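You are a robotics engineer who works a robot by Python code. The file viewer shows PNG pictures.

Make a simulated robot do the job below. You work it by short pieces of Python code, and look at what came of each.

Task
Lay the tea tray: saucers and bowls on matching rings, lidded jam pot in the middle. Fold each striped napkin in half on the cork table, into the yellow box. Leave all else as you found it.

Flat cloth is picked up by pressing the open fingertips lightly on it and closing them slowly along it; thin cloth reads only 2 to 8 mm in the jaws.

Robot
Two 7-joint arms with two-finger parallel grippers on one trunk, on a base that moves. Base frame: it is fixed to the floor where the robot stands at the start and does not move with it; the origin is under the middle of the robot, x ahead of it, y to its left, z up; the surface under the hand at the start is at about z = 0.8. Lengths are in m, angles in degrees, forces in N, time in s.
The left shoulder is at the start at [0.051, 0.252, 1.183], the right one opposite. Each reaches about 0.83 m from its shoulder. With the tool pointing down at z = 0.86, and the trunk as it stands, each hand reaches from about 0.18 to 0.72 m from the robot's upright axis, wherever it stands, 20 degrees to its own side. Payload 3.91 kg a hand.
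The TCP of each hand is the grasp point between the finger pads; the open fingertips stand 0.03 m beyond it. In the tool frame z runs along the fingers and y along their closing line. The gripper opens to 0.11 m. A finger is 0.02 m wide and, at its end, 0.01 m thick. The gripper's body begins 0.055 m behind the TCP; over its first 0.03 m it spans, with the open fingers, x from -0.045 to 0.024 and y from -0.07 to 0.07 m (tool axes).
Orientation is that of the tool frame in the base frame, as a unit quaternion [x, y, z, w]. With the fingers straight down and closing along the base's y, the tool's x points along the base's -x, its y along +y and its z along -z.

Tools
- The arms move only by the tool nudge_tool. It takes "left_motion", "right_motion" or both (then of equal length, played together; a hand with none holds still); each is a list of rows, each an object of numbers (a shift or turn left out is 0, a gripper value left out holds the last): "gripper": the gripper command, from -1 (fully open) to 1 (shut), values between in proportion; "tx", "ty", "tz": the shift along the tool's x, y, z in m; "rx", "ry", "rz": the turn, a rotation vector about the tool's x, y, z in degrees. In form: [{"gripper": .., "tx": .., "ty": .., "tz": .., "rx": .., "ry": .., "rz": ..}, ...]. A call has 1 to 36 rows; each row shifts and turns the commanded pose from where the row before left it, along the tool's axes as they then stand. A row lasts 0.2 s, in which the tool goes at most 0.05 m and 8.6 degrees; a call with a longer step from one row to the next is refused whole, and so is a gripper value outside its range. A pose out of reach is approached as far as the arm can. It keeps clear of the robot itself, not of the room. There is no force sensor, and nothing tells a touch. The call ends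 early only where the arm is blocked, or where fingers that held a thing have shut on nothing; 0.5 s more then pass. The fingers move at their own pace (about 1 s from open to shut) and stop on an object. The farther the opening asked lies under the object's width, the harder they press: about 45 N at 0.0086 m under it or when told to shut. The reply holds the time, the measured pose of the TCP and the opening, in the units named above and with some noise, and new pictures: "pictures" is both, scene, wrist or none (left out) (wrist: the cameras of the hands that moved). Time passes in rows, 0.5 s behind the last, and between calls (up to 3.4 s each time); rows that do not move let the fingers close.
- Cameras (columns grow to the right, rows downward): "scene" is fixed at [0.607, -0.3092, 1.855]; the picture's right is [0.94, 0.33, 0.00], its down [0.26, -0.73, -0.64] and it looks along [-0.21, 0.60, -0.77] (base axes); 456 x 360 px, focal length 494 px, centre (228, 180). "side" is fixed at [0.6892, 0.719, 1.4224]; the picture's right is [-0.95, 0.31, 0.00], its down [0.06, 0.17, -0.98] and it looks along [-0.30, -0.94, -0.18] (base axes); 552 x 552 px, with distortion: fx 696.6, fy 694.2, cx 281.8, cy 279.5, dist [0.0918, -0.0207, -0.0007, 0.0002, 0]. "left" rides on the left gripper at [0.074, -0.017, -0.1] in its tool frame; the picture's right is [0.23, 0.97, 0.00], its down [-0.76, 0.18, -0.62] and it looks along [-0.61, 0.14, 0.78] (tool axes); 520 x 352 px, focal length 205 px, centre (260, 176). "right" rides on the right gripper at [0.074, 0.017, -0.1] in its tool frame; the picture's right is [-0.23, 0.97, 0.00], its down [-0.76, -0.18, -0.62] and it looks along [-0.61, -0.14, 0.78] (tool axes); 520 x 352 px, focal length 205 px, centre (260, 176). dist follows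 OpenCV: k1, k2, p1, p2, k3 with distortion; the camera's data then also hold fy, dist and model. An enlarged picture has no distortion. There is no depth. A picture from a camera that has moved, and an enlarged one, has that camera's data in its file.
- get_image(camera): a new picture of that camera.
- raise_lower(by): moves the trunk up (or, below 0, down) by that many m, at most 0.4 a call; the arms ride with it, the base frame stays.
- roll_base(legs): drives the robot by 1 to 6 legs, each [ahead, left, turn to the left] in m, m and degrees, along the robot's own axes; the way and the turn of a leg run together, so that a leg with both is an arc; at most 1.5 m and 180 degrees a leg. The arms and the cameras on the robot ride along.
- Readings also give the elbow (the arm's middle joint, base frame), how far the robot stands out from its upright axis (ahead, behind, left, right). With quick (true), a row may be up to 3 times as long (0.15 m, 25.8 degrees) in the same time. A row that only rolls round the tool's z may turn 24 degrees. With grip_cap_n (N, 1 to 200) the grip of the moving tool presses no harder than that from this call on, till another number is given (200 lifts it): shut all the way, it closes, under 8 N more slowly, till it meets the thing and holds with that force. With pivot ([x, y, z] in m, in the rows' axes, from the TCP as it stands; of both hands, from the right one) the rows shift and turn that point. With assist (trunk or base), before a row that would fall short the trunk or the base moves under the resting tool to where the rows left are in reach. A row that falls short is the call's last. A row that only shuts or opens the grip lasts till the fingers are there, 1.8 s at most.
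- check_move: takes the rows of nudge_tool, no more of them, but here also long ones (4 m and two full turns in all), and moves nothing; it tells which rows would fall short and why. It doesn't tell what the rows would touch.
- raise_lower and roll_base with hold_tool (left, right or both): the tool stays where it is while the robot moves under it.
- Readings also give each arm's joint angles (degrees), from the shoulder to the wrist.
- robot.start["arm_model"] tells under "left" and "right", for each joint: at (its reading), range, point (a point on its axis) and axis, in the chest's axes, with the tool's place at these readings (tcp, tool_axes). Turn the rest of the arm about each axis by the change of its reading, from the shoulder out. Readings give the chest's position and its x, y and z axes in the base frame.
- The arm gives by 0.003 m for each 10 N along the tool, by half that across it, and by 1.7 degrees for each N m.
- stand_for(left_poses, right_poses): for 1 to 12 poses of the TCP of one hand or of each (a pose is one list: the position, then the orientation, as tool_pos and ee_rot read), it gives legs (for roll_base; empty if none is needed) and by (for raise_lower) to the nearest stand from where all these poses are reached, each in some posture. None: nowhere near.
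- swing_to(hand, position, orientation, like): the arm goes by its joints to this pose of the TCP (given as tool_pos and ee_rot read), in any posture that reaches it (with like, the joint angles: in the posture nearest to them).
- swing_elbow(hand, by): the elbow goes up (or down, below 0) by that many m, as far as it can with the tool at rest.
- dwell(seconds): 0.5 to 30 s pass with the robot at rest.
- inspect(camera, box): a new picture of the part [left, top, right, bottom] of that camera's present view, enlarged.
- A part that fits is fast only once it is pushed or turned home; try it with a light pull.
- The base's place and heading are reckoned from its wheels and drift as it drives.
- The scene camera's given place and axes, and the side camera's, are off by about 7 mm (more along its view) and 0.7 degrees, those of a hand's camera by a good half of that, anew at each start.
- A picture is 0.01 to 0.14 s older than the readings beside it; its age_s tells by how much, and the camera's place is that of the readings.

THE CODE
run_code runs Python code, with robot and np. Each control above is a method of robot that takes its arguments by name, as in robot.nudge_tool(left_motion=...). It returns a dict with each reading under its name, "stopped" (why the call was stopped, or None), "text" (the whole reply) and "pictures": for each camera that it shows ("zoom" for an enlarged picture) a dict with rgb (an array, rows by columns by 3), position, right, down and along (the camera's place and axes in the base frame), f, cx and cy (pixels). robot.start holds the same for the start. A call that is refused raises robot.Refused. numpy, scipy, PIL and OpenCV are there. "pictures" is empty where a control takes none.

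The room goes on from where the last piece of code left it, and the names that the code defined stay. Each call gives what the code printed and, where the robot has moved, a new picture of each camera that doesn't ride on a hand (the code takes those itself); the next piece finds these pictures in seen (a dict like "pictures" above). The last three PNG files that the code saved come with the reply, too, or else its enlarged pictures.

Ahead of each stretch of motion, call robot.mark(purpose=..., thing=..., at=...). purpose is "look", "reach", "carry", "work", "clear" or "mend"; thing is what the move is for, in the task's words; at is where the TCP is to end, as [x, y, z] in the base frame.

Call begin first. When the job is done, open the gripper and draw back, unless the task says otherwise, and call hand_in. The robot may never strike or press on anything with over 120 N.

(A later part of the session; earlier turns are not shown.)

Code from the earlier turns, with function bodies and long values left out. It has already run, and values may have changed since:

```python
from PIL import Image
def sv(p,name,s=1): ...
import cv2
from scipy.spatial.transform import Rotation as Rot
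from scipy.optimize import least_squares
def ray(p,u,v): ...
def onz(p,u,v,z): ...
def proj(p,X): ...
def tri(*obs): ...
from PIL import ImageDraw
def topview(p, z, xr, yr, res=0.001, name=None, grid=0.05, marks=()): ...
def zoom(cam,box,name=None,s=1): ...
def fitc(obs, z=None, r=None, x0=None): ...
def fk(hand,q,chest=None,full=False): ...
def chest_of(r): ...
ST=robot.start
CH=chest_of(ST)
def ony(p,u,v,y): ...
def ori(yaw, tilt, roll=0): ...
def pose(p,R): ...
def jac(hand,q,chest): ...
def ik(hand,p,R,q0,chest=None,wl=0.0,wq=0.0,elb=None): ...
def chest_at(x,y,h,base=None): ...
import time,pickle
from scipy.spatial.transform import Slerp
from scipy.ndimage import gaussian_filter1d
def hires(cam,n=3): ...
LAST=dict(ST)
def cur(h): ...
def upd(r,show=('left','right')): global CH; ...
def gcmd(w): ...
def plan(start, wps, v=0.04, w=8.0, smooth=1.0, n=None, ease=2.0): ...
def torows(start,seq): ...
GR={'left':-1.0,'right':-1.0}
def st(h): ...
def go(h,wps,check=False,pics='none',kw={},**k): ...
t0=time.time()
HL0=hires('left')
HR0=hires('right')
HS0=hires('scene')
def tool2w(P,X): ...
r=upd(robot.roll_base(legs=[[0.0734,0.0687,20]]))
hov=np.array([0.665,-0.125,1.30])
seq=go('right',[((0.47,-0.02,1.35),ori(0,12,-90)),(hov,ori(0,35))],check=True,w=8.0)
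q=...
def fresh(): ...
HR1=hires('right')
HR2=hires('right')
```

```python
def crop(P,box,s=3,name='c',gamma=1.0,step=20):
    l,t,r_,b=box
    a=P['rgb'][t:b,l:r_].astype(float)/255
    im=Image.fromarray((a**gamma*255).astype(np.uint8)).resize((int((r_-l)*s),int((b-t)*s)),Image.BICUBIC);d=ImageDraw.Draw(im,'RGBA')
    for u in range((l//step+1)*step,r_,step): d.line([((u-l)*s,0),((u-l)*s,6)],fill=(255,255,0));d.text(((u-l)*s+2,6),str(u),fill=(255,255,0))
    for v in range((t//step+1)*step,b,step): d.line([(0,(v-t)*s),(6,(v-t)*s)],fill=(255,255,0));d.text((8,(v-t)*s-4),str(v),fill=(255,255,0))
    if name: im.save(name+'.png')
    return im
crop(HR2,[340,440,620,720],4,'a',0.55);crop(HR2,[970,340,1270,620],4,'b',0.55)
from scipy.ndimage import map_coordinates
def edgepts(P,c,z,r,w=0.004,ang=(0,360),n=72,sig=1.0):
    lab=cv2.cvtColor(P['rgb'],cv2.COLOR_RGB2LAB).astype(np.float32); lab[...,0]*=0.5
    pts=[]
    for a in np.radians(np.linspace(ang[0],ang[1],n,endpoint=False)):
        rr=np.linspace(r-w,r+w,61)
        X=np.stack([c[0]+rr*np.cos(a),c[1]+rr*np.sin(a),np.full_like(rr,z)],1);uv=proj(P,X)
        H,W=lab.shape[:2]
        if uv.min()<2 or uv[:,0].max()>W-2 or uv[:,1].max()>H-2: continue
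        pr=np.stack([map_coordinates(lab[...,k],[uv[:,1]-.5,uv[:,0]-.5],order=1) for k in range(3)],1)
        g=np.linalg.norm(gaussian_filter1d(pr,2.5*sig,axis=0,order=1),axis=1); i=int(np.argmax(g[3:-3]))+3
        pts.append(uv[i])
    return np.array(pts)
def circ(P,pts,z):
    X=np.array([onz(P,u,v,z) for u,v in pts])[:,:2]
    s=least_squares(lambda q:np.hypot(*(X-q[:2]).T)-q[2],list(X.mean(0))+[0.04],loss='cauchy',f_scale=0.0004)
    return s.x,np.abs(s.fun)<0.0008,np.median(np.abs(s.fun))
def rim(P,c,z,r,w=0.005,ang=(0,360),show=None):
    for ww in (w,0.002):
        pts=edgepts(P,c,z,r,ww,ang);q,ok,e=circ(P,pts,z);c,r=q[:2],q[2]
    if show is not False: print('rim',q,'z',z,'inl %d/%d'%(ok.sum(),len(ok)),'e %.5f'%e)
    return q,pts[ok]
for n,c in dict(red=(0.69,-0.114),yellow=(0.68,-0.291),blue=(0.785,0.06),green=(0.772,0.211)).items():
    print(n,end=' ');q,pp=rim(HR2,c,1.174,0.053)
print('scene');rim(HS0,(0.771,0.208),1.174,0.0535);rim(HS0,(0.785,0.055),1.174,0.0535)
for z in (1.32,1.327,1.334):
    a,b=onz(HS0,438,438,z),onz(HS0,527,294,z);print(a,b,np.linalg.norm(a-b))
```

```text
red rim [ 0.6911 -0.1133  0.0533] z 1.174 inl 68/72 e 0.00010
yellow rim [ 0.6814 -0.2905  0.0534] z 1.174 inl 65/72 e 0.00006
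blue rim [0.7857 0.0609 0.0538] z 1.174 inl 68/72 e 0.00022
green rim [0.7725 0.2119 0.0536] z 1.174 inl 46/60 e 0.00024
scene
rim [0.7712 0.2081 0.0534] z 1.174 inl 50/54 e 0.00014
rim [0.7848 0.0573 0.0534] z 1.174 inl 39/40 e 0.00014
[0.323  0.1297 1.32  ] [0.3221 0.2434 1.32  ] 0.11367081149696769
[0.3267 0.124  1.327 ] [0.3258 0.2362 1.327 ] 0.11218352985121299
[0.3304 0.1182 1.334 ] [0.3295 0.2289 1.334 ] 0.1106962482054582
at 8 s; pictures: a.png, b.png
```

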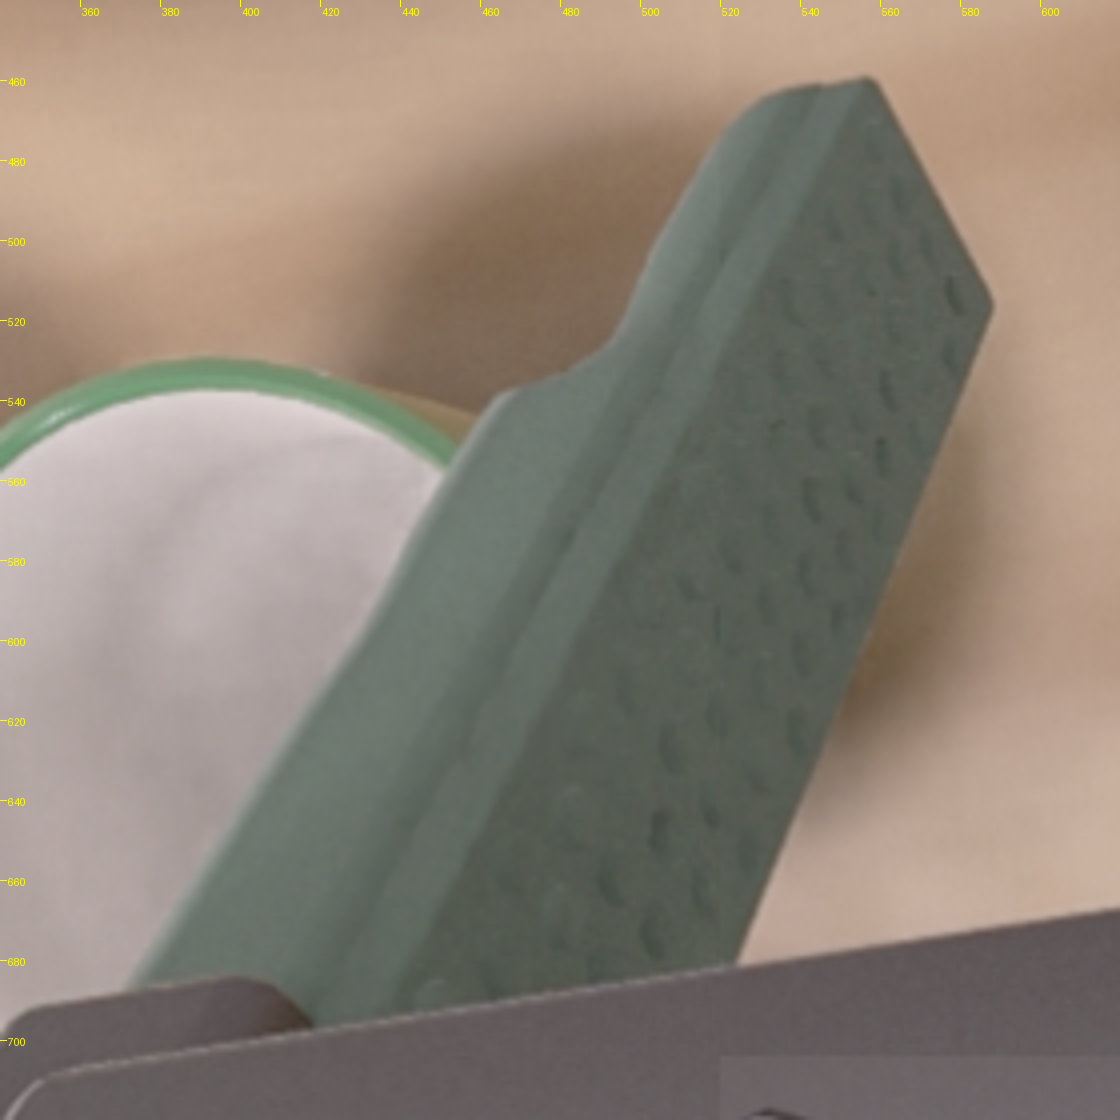

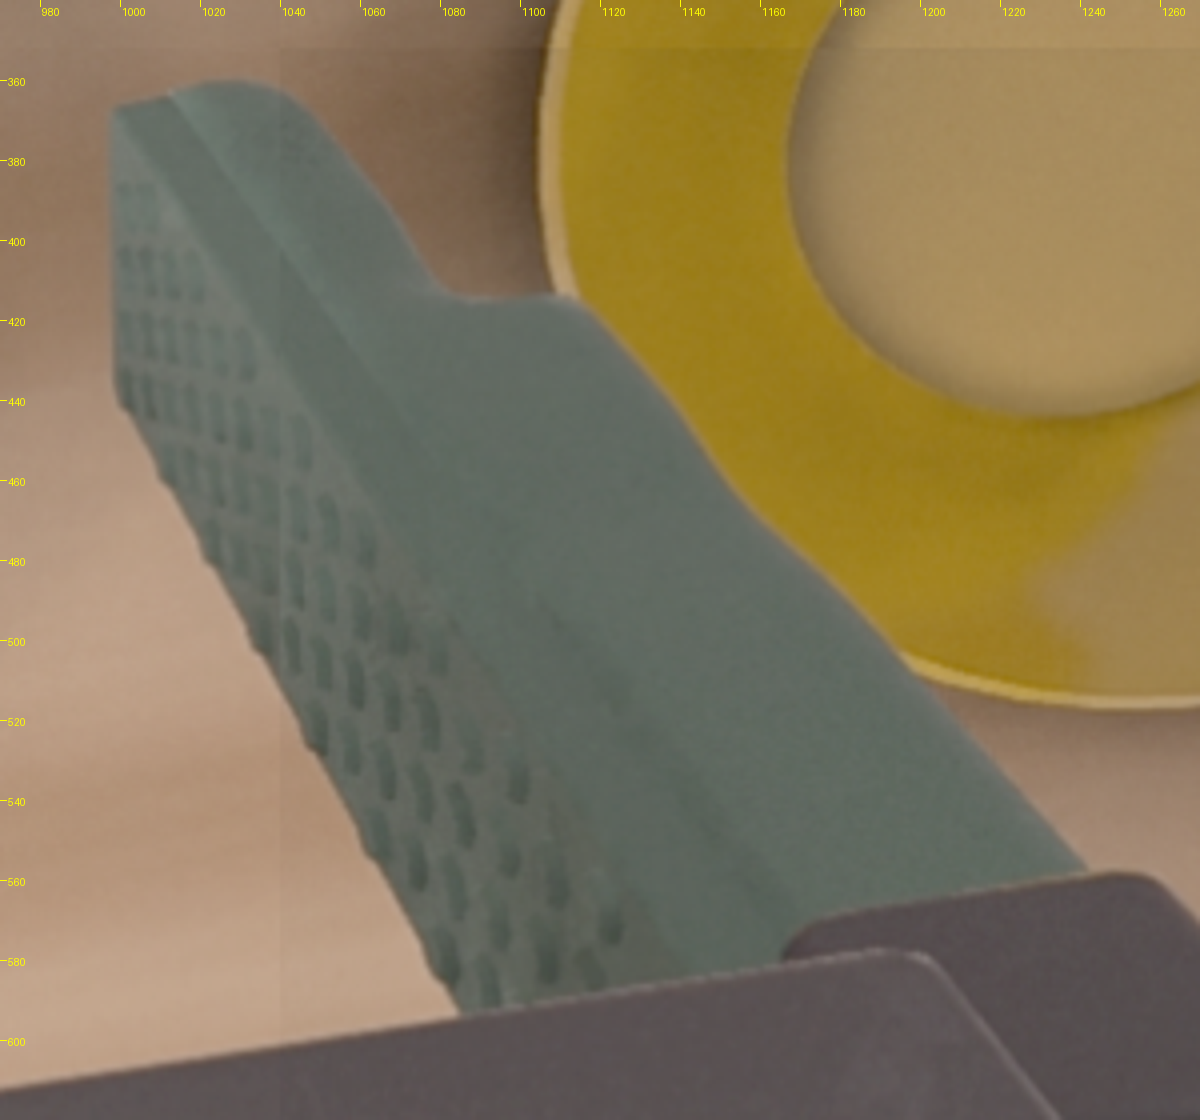

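```python
def camtool(P):
    p,R=P['tool']; C=np.stack([P['right'],P['down'],P['along']],1)
    return R.T@(np.array(P['position'])-p),R.T@C
for P in (HR0,HR1,HR2,HL0): print(camtool(P)[0],camtool(P)[1].T.ravel())
def pnp(P,tips,lines):
    t0,C0=camtool(P)
    def mk(q):
        C=Rot.from_rotvec(q[3:6]).as_matrix()@C0
        return dict(position=t0+q[:3],right=C[:,0],down=C[:,1],along=C[:,2],f=P['f'],cx=P['cx'],cy=P['cy'])
    def res(q):
        c=mk(q);hw=q[6]
        X=np.array([[hw,-0.055,0.03],[-hw,-0.055,0.03],[hw,0.055,0.03],[-hw,0.055,0.03]])
        r=list((proj(c,X)-np.array(tips)).ravel())
        for k,uv in lines:
            a,b=proj(c,[X[k],X[k]-[0,0,0.06]]);d=(b-a)/np.linalg.norm(b-a);e=np.array(uv)-a
            r.append((d[0]*e[1]-d[1]*e[0])/1.5)
        return np.array(r+list(q[:3]/0.006)+list(q[3:6]/np.radians(0.4)))
    s=least_squares(res,[0,0,0,0,0,0,0.01],x_scale=0.01);print(s.x[:3],np.degrees(s.x[3:6]),s.x[6],np.round(s.fun,1));return s.x
qR=pnp(HR2,[(558,459),(588.5,516.5),(998,366.5),(998.5,438.5)],[(1,(524,681)),(3,(1085,594)),(0,(432,695))])
```

```text
[ 0.0737  0.0174 -0.0998] [-0.2275  0.9738 -0.0019 -0.7607 -0.1789 -0.624  -0.608  -0.1405  0.7814]
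[ 0.0732  0.0173 -0.0998] [-0.2277  0.9738 -0.0001 -0.7613 -0.1782 -0.6234 -0.607  -0.142   0.7819]
[ 0.0734  0.0169 -0.0997] [-0.2284  0.9735 -0.0005 -0.7616 -0.179  -0.6228 -0.6064 -0.1419  0.7823]
[ 0.0735 -0.0175 -0.1   ] [ 0.2282  0.9737 -0.0019 -0.7619  0.1773 -0.6229 -0.6061  0.1437  0.7823]
[ 0.0052  0.0024 -0.0046] [-0.0197  0.0915 -0.1636] 0.009654399823771115 [-0.3 -0.4  0.4  0.6 -0.1  0.2  0.3 -0.5 -0.4 -0.2  0.2  0.9  0.4 -0.8 -0.   0.2 -0.4]
at 8 s; pictures: none, as the robot has not moved
```

```python
CAL={'right':qR[:6].copy()}
def fix(P):
    if P.get('fixed') or P['hand'] not in CAL: return P
    q=CAL[P['hand']];p,R=P['tool'];Q=dict(P);dR=R@Rot.from_rotvec(q[3:6]).as_matrix()@R.T
    Q['position']=np.array(P['position'])+R@q[:3]
    for k in('right','down','along'):Q[k]=dR@np.array(P[k])
    Q['fixed']=True;return Q
def shot(h,name=None,n=3):
    P=hires(h,n)
    if name: sv(P,name)
    return fix(P)
go('right',[((0.660,-0.1155,1.222),ori(0,35))],v=0.025)
HR3=shot('right','a');F2=fix(HR2)
for z in (1.170,1.174,1.178,1.182):
    rim(F2,(0.691,-0.1155),z,0.054);rim(HR3,(0.691,-0.1155),z,0.054,ang=(-70,70));print()
```

```text
t=9.3 stopped=None base=[0.0617, 0.0792, 20.2] chest=[0.088, 0.0911, 1.1899]
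 right p=[ 0.6598 -0.1153  1.222 ] tilt=35.3 yaw=-0.3 open=0.1099 elbow=[0.4143, -0.372, 1.2742] q=[149  67 -99 112 -99  92  62]
  rows 6 err [-0.0002  0.0002  0.    ]
rim [ 0.6941 -0.1149  0.0556] z 1.17 inl 67/72 e 0.00011
rim [ 0.6946 -0.1138  0.0562] z 1.17 inl 69/72 e 0.00010

rim [ 0.6938 -0.1154  0.0547] z 1.174 inl 67/72 e 0.00011
rim [ 0.6937 -0.1143  0.0551] z 1.174 inl 66/72 e 0.00009

rim [ 0.6934 -0.1158  0.0539] z 1.178 inl 68/72 e 0.00011
rim [ 0.6931 -0.1148  0.0539] z 1.178 inl 66/72 e 0.00009

rim [ 0.693  -0.1163  0.053 ] z 1.182 inl 68/72 e 0.00011
rim [ 0.6924 -0.1152  0.0526] z 1.182 inl 66/72 e 0.00010
at 9 s; pictures: scene, side, a.png
```

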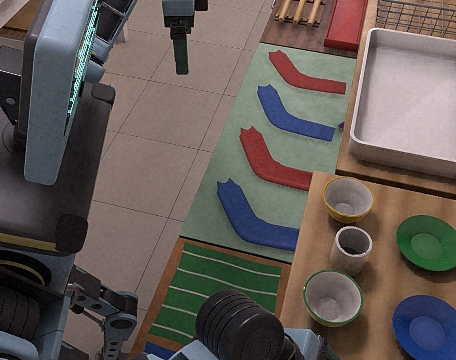

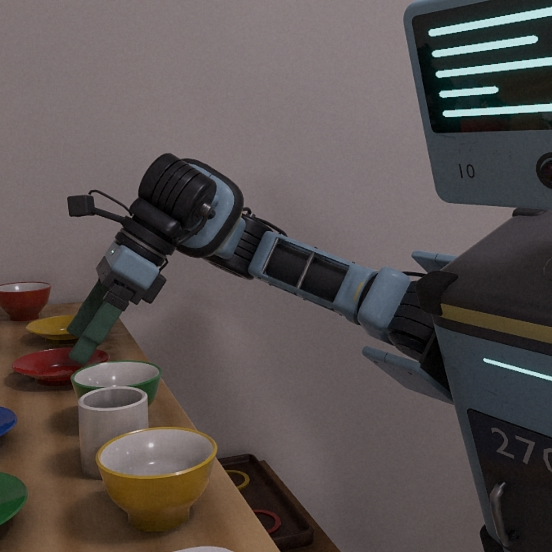

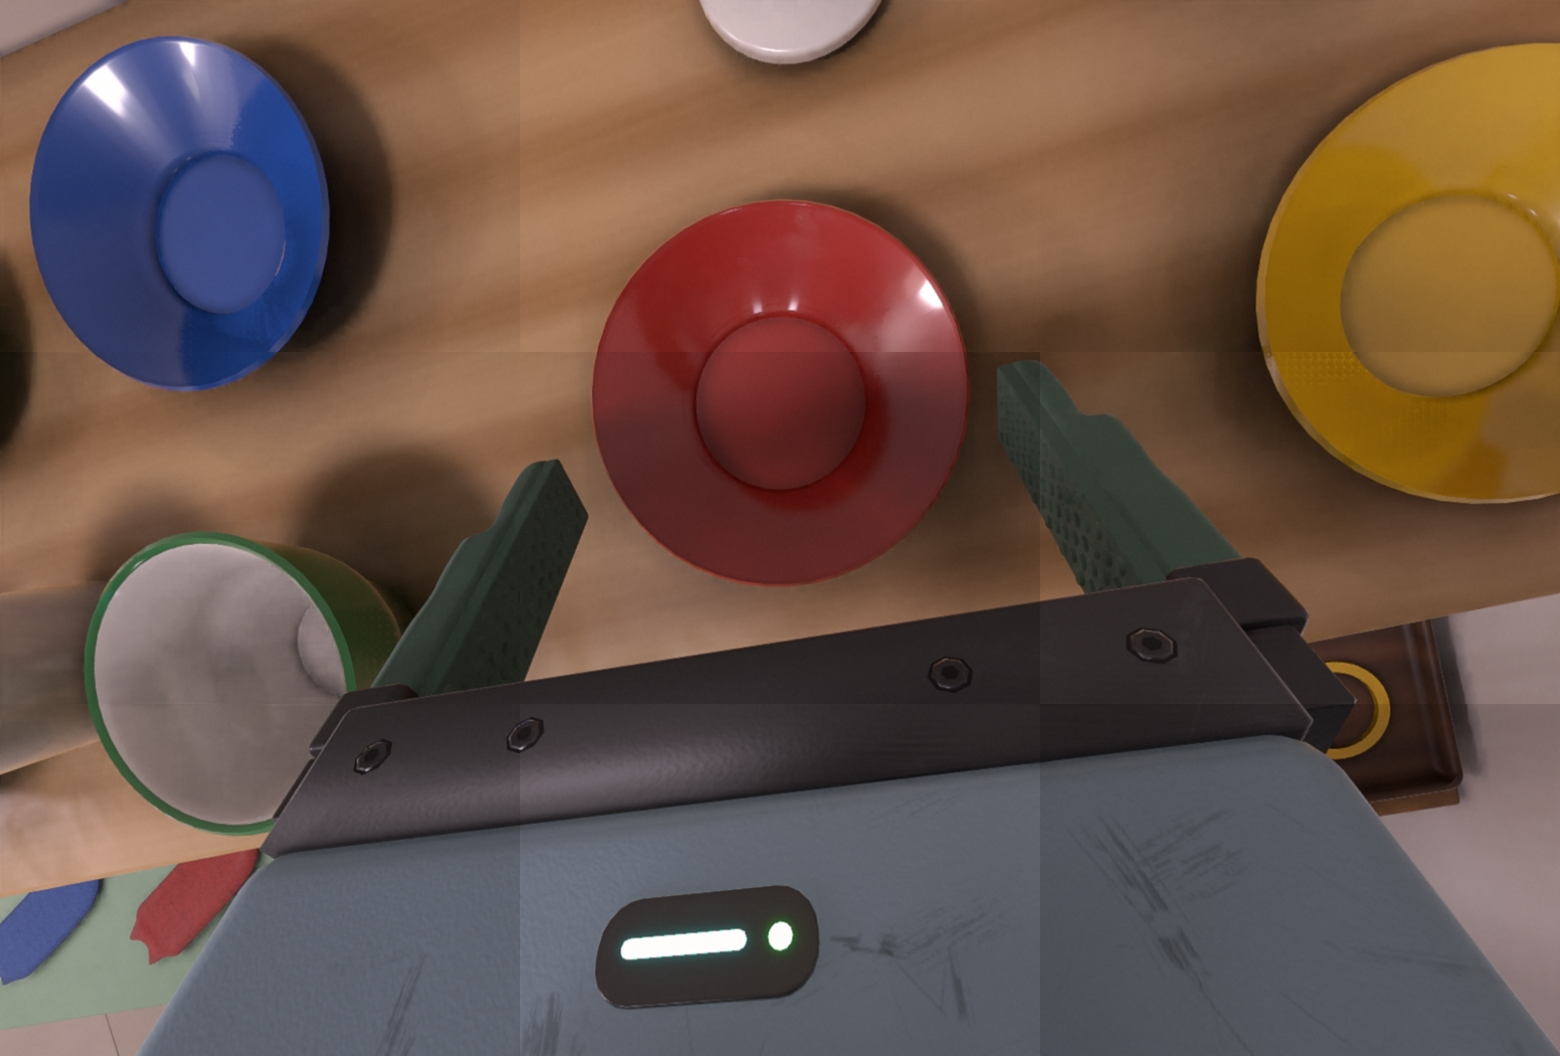

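```python
t0,C0=camtool(HR2);U,_,Vt=np.linalg.svd(C0);C0=U@Vt
CAM={'right':(t0+qR[:3],Rot.from_rotvec(qR[3:6]).as_matrix()@C0)}
def fix(P):
    if P['hand'] not in CAM: return P
    t,C=CAM[P['hand']];p,R=P['tool'];Q=dict(P);W=R@C
    Q['position']=p+R@t;Q['right'],Q['down'],Q['along']=W[:,0],W[:,1],W[:,2];return Q
F2=fix(HR2);HR3=fix(HR3)
for z in (1.176,1.178,1.180):
    rim(F2,(0.691,-0.1155),z,0.054);rim(HR3,(0.691,-0.1155),z,0.054);print()
q,_=rim(HR3,(0.691,-0.1155),1.178,0.054)
p,R=cur('right');c=np.array([q[0],q[1],1.178]);print('in tool',R.T@(c-p))
def intool(h,c): p,R=cur(h);return R.T@(np.array(c)-p)
Rg=ori(0,35);g=c-Rg@[0,0,0.020];print(g)
go('right',[(g+[-0.022,0,0.001],Rg,None,0.014),(g,Rg,None,0.006)],ease=1.6)
HR4=shot('right','a');q,_=rim(HR4,c[:2],1.178,0.054);print(intool('right',[q[0],q[1],1.178]))
zoom('side',[5,280,145,420],'b',2)
```

```text
rim [ 0.6936 -0.1156  0.0543] z 1.176 inl 68/72 e 0.00011
rim [ 0.6934 -0.1149  0.0545] z 1.176 inl 67/72 e 0.00010

rim [ 0.6934 -0.1158  0.0539] z 1.178 inl 68/72 e 0.00011
rim [ 0.693  -0.1151  0.0539] z 1.178 inl 69/72 e 0.00011

rim [ 0.6932 -0.1161  0.0534] z 1.18 inl 68/72 e 0.00011
rim [ 0.6927 -0.1153  0.0533] z 1.18 inl 68/72 e 0.00013

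rim [ 0.693  -0.1151  0.0539] z 1.178 inl 69/72 e 0.00011
in tool [ 0.0017 -0.0004  0.0551]
[ 0.6816 -0.1151  1.1944]
t=11.1 stopped=None base=[0.0617, 0.0792, 20.2] chest=[0.0881, 0.0911, 1.1899]
 right p=[ 0.6814 -0.115   1.194 ] tilt=34.6 yaw=-0.2 open=0.1099 elbow=[0.4209, -0.368, 1.264] q=[ 145   67 -100  110 -102   88   61]
  rows 8 err [-0.0002  0.0001 -0.0004]
rim [ 0.6934 -0.1147  0.0539] z 1.178 inl 61/72 e 0.00016
[ 0.0008 -0.0004  0.02  ]
at 11 s; pictures: scene, side, a.png, b.png
```

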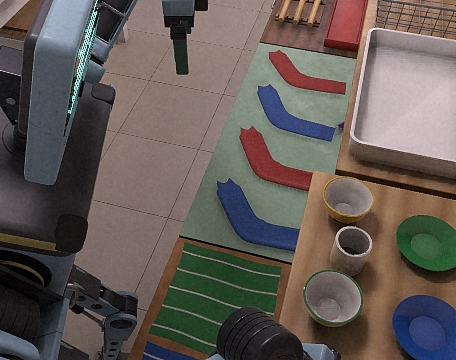

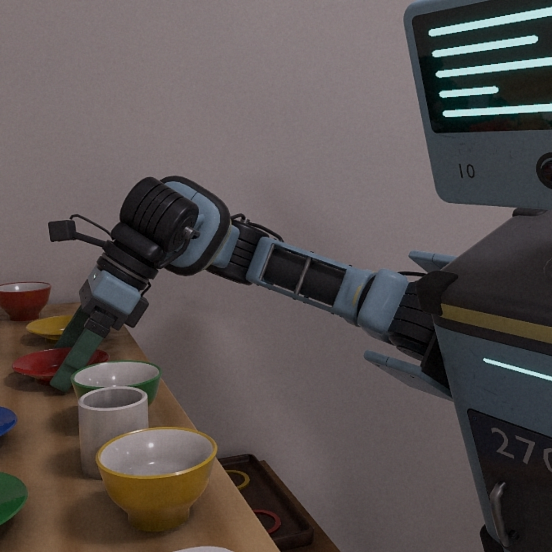

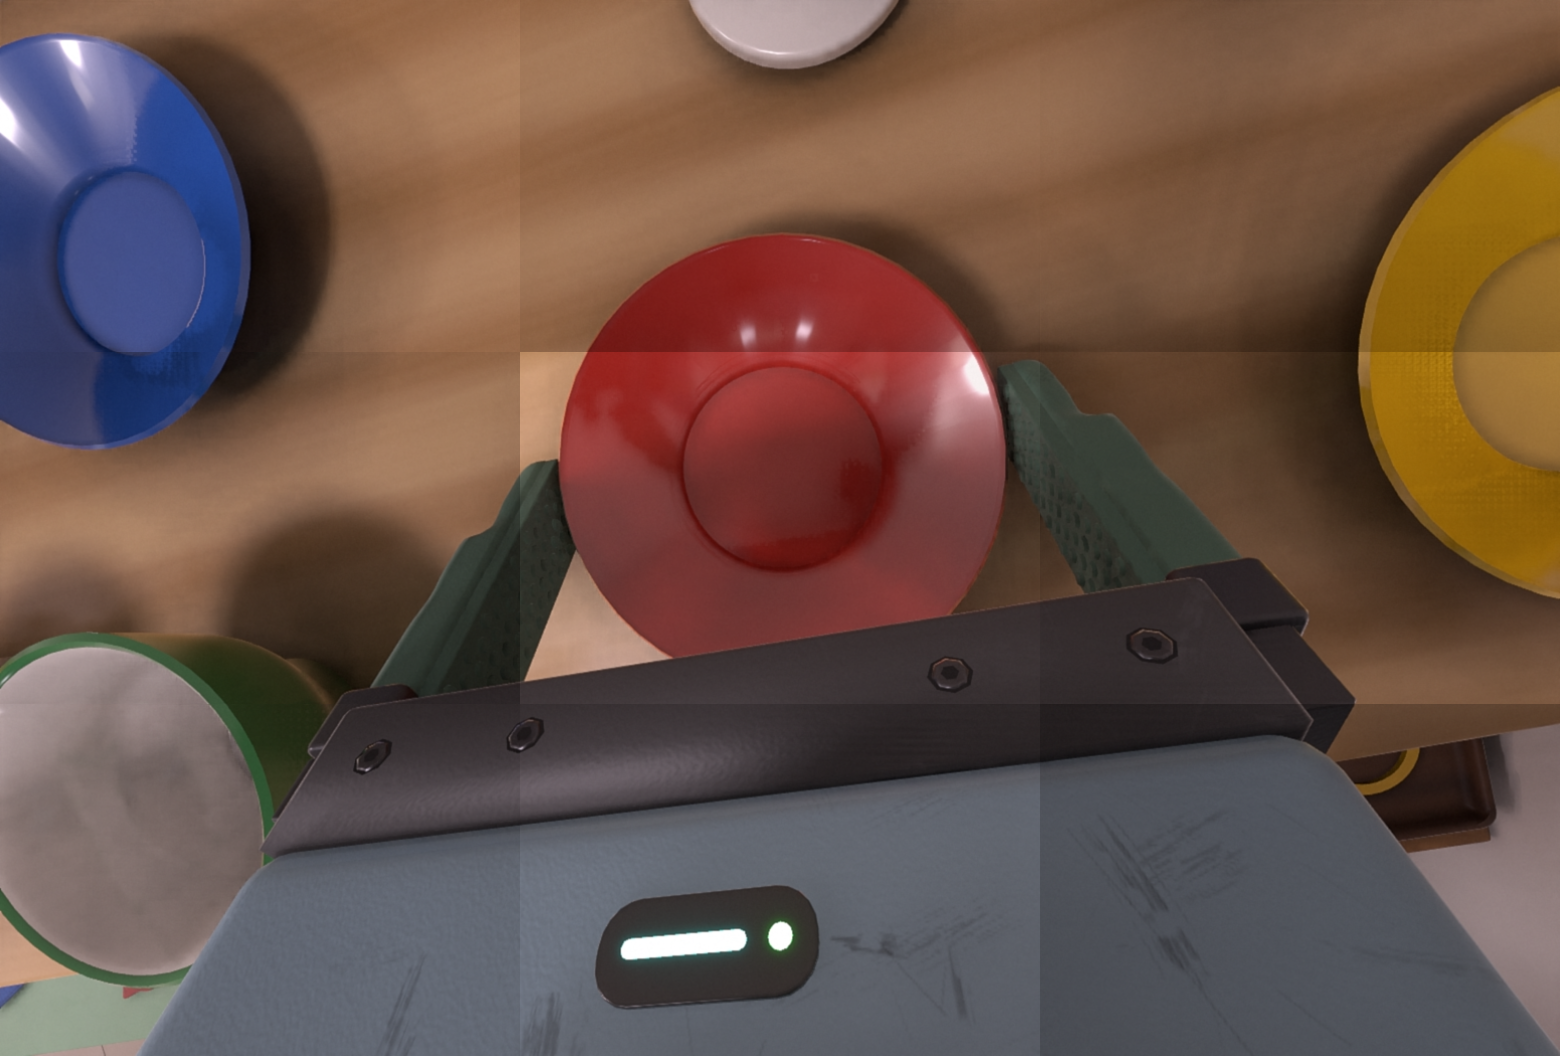

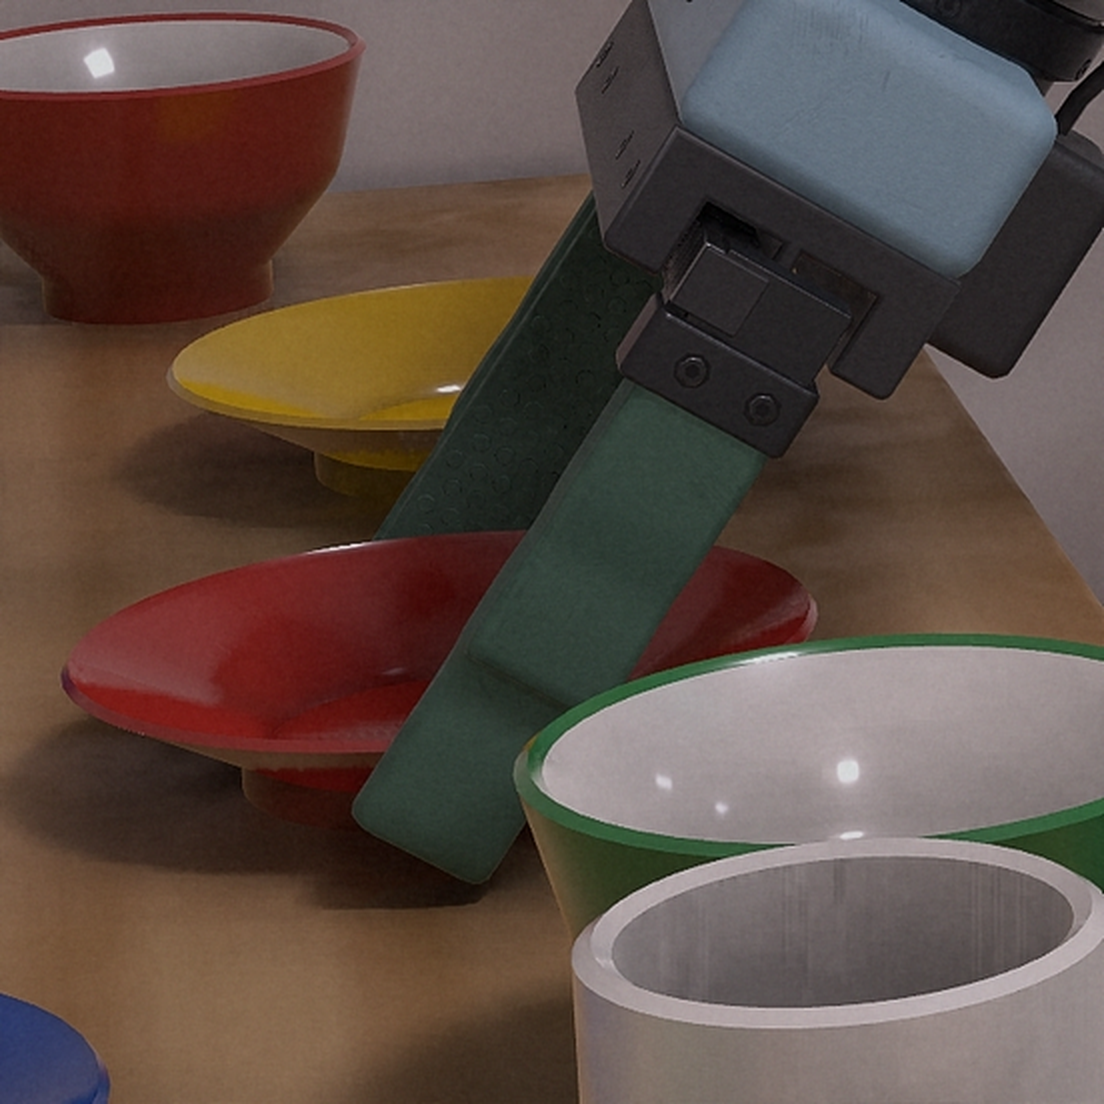

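```python
def grip(h,g,cap=None,rows=1):
    kw={} if cap is None else dict(grip_cap_n=cap)
    r=robot.nudge_tool(**{h+'_motion':[dict(gripper=g)]*rows},pictures='none',**kw);GR[h]=g
    return upd(r,(h,))
grip('right',1.0,cap=25)
HR5=shot('right');q,_=rim(HR5,(0.693,-0.115),1.178,0.054);print(intool('right',[q[0],q[1],1.178]))
F0=fix(HR0);F1=fix(HR1)
R0=dict(red=(0.417,-0.328),yellow=(0.43,-0.49),white=(0.505,-0.403),green=(0.582,-0.318))
def ringc(P,c,z,show=True,ang=(0,360)):
    # mean of the inner and outer edge fits of a printed ring
    out=[]
    for r in (0.0405,0.032):
        cc=c
        for ww in (0.004,0.003):
            pts=edgepts(P,cc,z,r,ww,ang,sig=2);q,ok,e=circ(P,pts,z);cc=q[:2]
        out.append(list(q)+[ok.mean()])
    if show: print(np.round(np.array(out).ravel(),4))
    return np.array(out)[:,:2].mean(0)
topview(F0,0.812,(0.28,0.92),(-0.62,-0.15),res=0.0007,name='a')
topview(F1,0.812,(0.28,0.92),(-0.62,-0.15),res=0.0007,name='b')
crop(HL0,[400,320,1120,640],2,'c',0.55)
```

```text
t=11.9 stopped=None base=[0.0617, 0.0792, 20.2] chest=[0.0881, 0.0911, 1.1899]
 right p=[ 0.6816 -0.1159  1.1942] tilt=34.7 yaw=-0.2 open=0.1054 elbow=[0.421, -0.3691, 1.2639] q=[ 145   67 -100  110 -102   88   61]
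rim [ 0.6936 -0.1156  0.0539] z 1.178 inl 57/72 e 0.00014
[ 0.0006 -0.0004  0.0201]
at 12 s; pictures: scene, side, a.png, b.png, c.png
```

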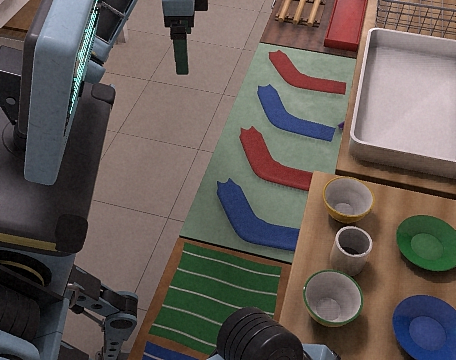

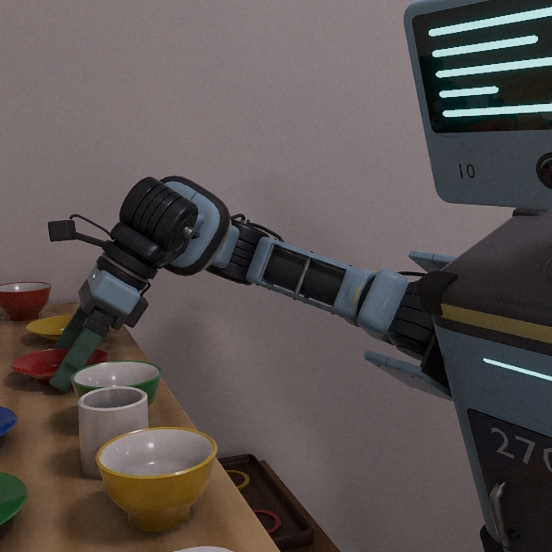

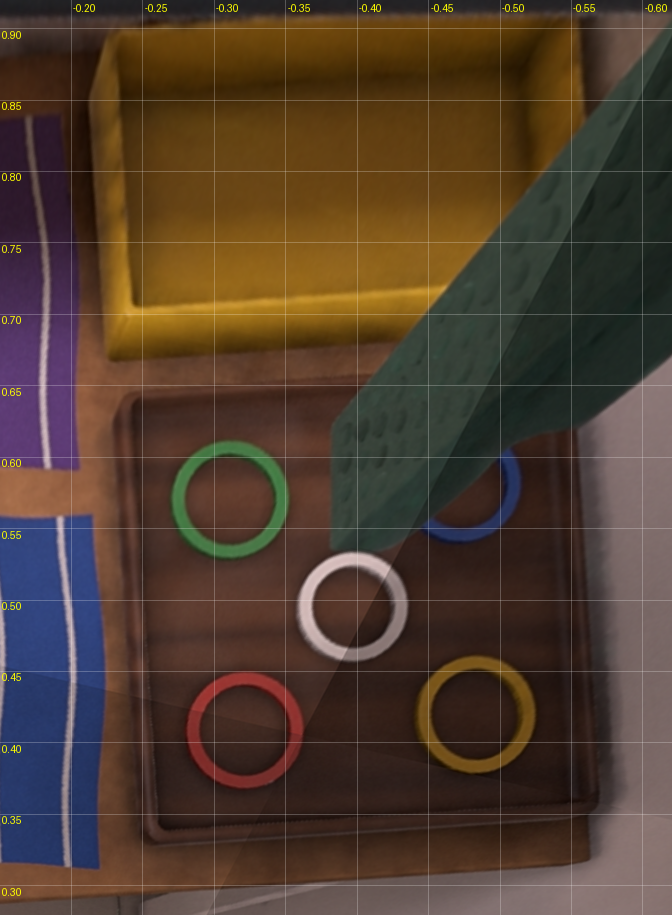

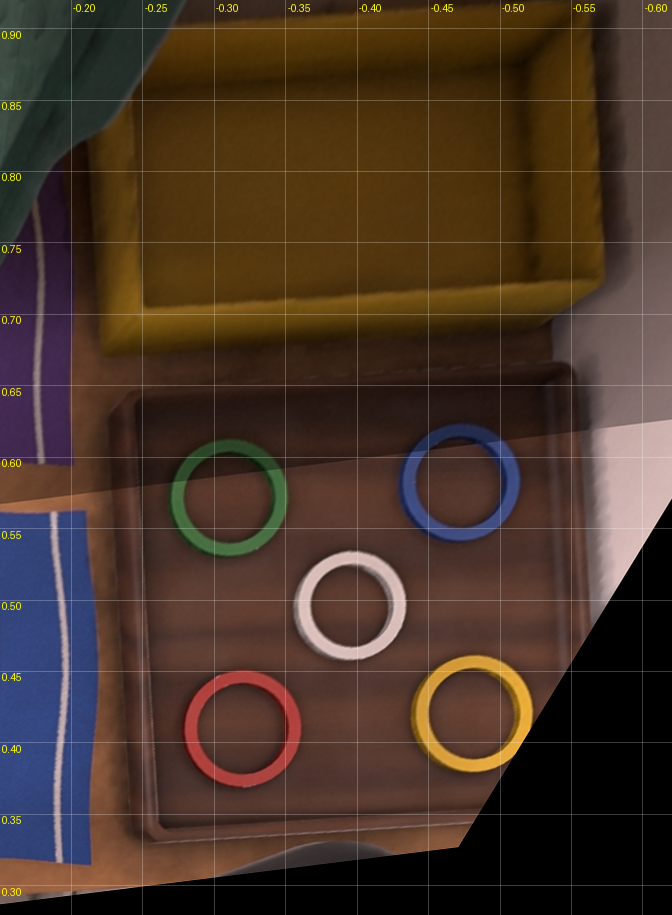

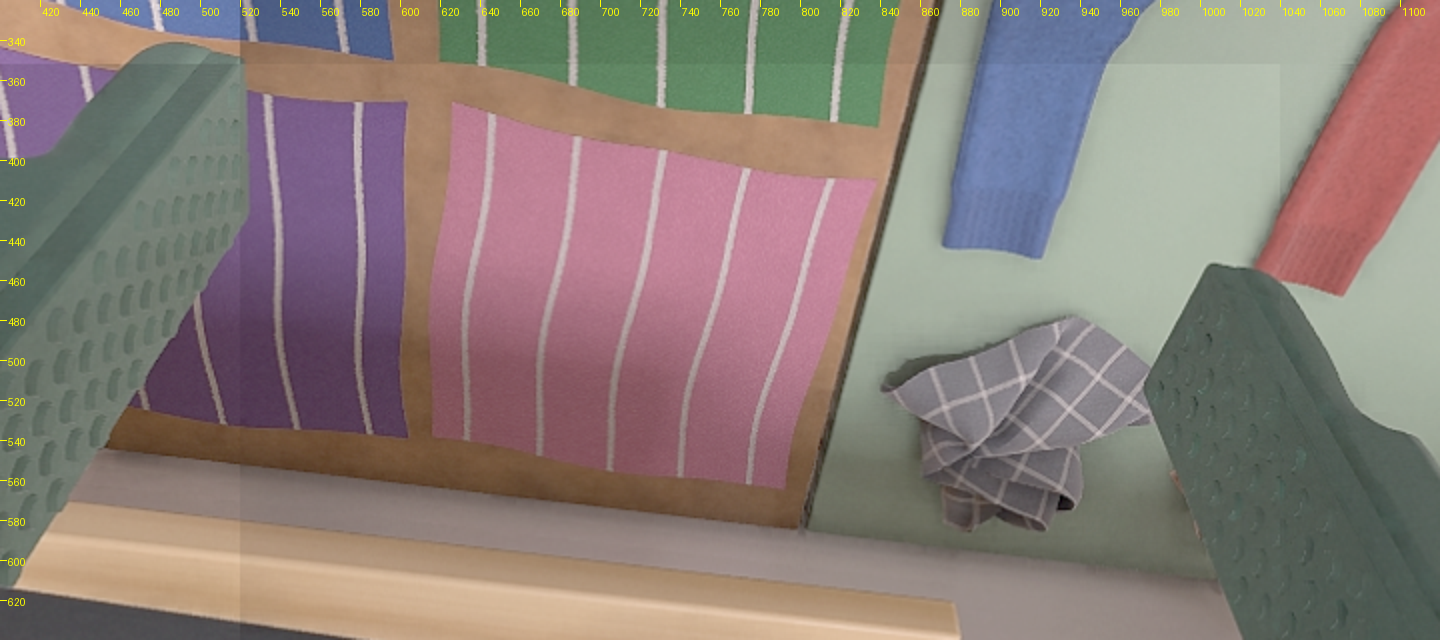

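```python
RING=dict(red=(0.409,-0.3205),yellow=(0.420,-0.4825),green=(0.571,-0.310),blue=(0.582,-0.472),white=(0.4955,-0.396))
def sim(h,seq,every=3,wl=0.1):
    q=np.array(LAST[h+'_joint angles'])
    for i,(p,R,g) in enumerate(seq):
        q,e,er,el,wr=ik(h,p,R,q,wl=wl,wq=0.3)
        if i%every==0 or i==len(seq)-1: print(i,p,np.round(q).astype(int),round(e,4),round(er,1),el)
p0=cur('right')[0]
for yaw in (35,-30):
    Rp=ori(yaw,35);hv=np.array([*RING['red'],0.812+0.0203+0.045])-Rp@[0,0,0.02]
    seq=go('right',[(p0+[-0.005,0,0.035],ori(0,35),None,0.02),((0.50,-0.26,1.225),ori(yaw*0.4,35)),((0.44,-0.33,1.05),ori(yaw*0.8,35)),(hv,Rp)],check=True)
    sim('right',seq)
crop(HR1,[0,0,780,528],2,'a',0.7,step=50)
```

```text
19 rows: every row is in reach
0 [ 0.6812 -0.1159  1.1968] [ 144   67  -99  110 -102   89   61] 0.0 0.0 [ 0.4216 -0.3685  1.2627]
3 [ 0.642  -0.1441  1.2284] [146  73 -92 115 -98  95  56] 0.0 0.0 [ 0.3973 -0.3934  1.2528]
6 [ 0.5517 -0.2178  1.2262] [148  92 -81 128 -89 101  44] 0.0 0.0 [ 0.3181 -0.4484  1.1963]
9 [ 0.4849 -0.2776  1.181 ] [144 114 -75 136 -82  98  25] 0.0 0.0 [ 0.2127 -0.4688  1.1321]
12 [ 0.4496 -0.3188  1.0779] [139 137 -87 139 -85  84  -3] 0.0 0.0 [ 0.0936 -0.4421  1.0817]
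15 [ 0.4187 -0.3285  0.9678] [ 121  147 -104  138  -89   56  -24] 0.0001 0.0 [ 0.0198 -0.4213  1.1349]
18 [ 0.3996 -0.3271  0.8937] [ 114  145 -119  134  -92   40  -34] 0.0 0.0 [ 0.0243 -0.427   1.1591]
19 rows: right hand would fall short: row 11, 12, 13, 14, 15, 16, 17, 18, 19 (row 11: joint 4 at its end (1 is at the shoulder); short by 0.019 m and 1.0 degrees; the last pose is in reach with the trunk moved by 0.05 m; with assist the robot looks for a place from which the rows are in reach)
0 [ 0.6812 -0.1159  1.1968] [ 144   67  -99  110 -102   89   61] 0.0 0.0 [ 0.4216 -0.3685  1.2628]
3 [ 0.6419 -0.1442  1.2284] [147  72 -93 115 -99  97  61] 0.0 0.0 [ 0.4016 -0.3886  1.2571]
6 [ 0.5515 -0.218   1.2262] [149  87 -84 130 -95 109  64] 0.0 0.0 [ 0.339  -0.4378  1.2126]
9 [ 0.4848 -0.2777  1.1806] [143 105 -76 142 -94 111  63] 0.0 0.0 [ 0.253  -0.4667  1.1572]
12 [ 0.4494 -0.319   1.0774] [ 129  126  -83  144 -103   93   56] 0.0221 5.9 [ 0.1384 -0.4656  1.1356]
15 [ 0.4184 -0.322   0.9675] [ 120  135 -107  144 -124   70   60] 0.0399 8.8 [ 0.0813 -0.4521  1.1453]
18 [ 0.3991 -0.3148  0.8937] [ 126  139 -133  144 -153   64   71] 0.0372 4.9 [ 0.0616 -0.4369  1.1055]
at 12 s; pictures: scene, side, a.png
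```

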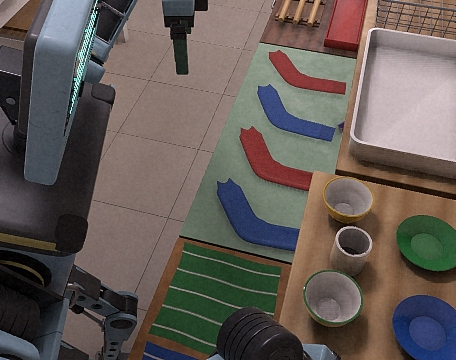

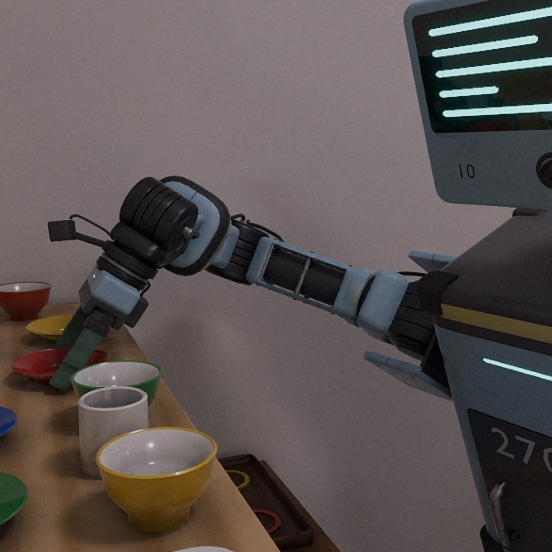

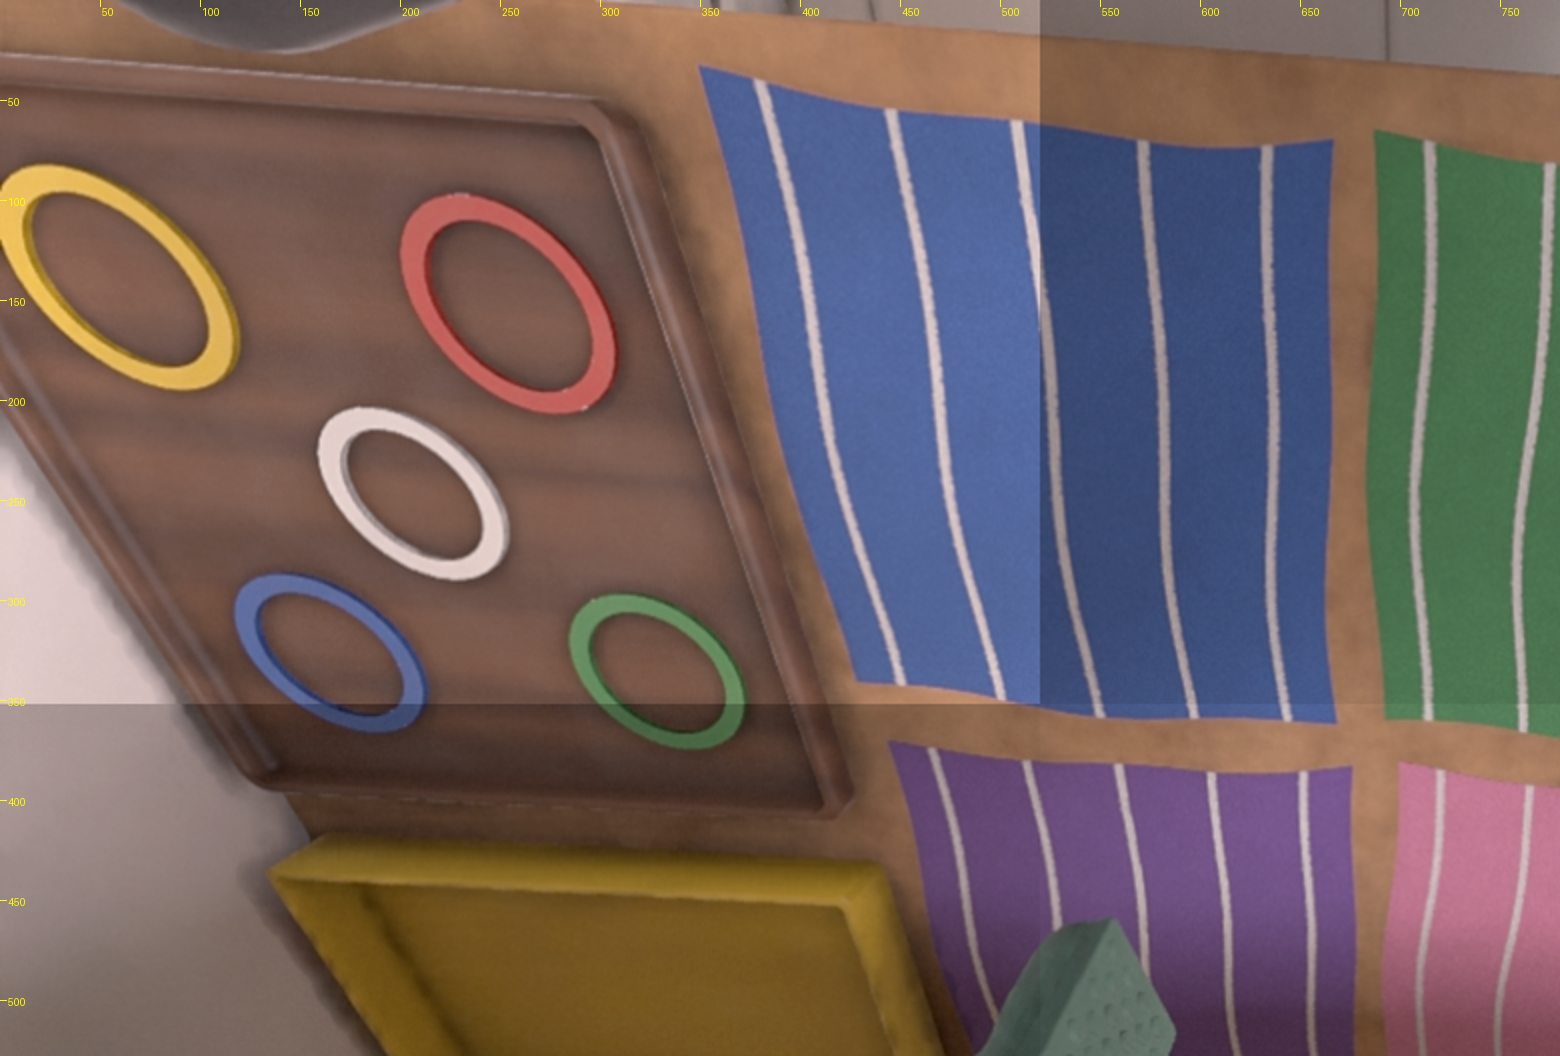

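```python
Rp=ori(35,35);hv=np.array([*RING['red'],0.812+0.0203+0.04])-Rp@[0,0,0.02]
robot.mark(purpose='carry',thing='red saucer',at=[float(x) for x in hv-[0,0,0.04]])
go('right',[(p0+[-0.005,0,0.035],ori(0,35),None,0.02),((0.50,-0.26,1.225),ori(14,35)),((0.445,-0.335,1.05),ori(28,35)),(hv,Rp)],v=0.036)
HR6=shot('right','a')
topview(HR6,0.812,(0.28,0.72),(-0.62,-0.15),res=0.0006,name='b',marks=[(*v,0.04) for v in RING.values()])
```

```text
t=16.8 stopped=None base=[0.0617, 0.0792, 20.2] chest=[0.0879, 0.091, 1.1904]
 right p=[ 0.4002 -0.3267  0.8881] tilt=35.2 yaw=35.0 open=0.1054 elbow=[0.034, -0.4332, 1.172] q=[ 111  143 -120  133  -91   36  -34]
  rows 21 err [ 0.0006  0.0004 -0.0006]
at 17 s; pictures: scene, side, a.png, b.png
```

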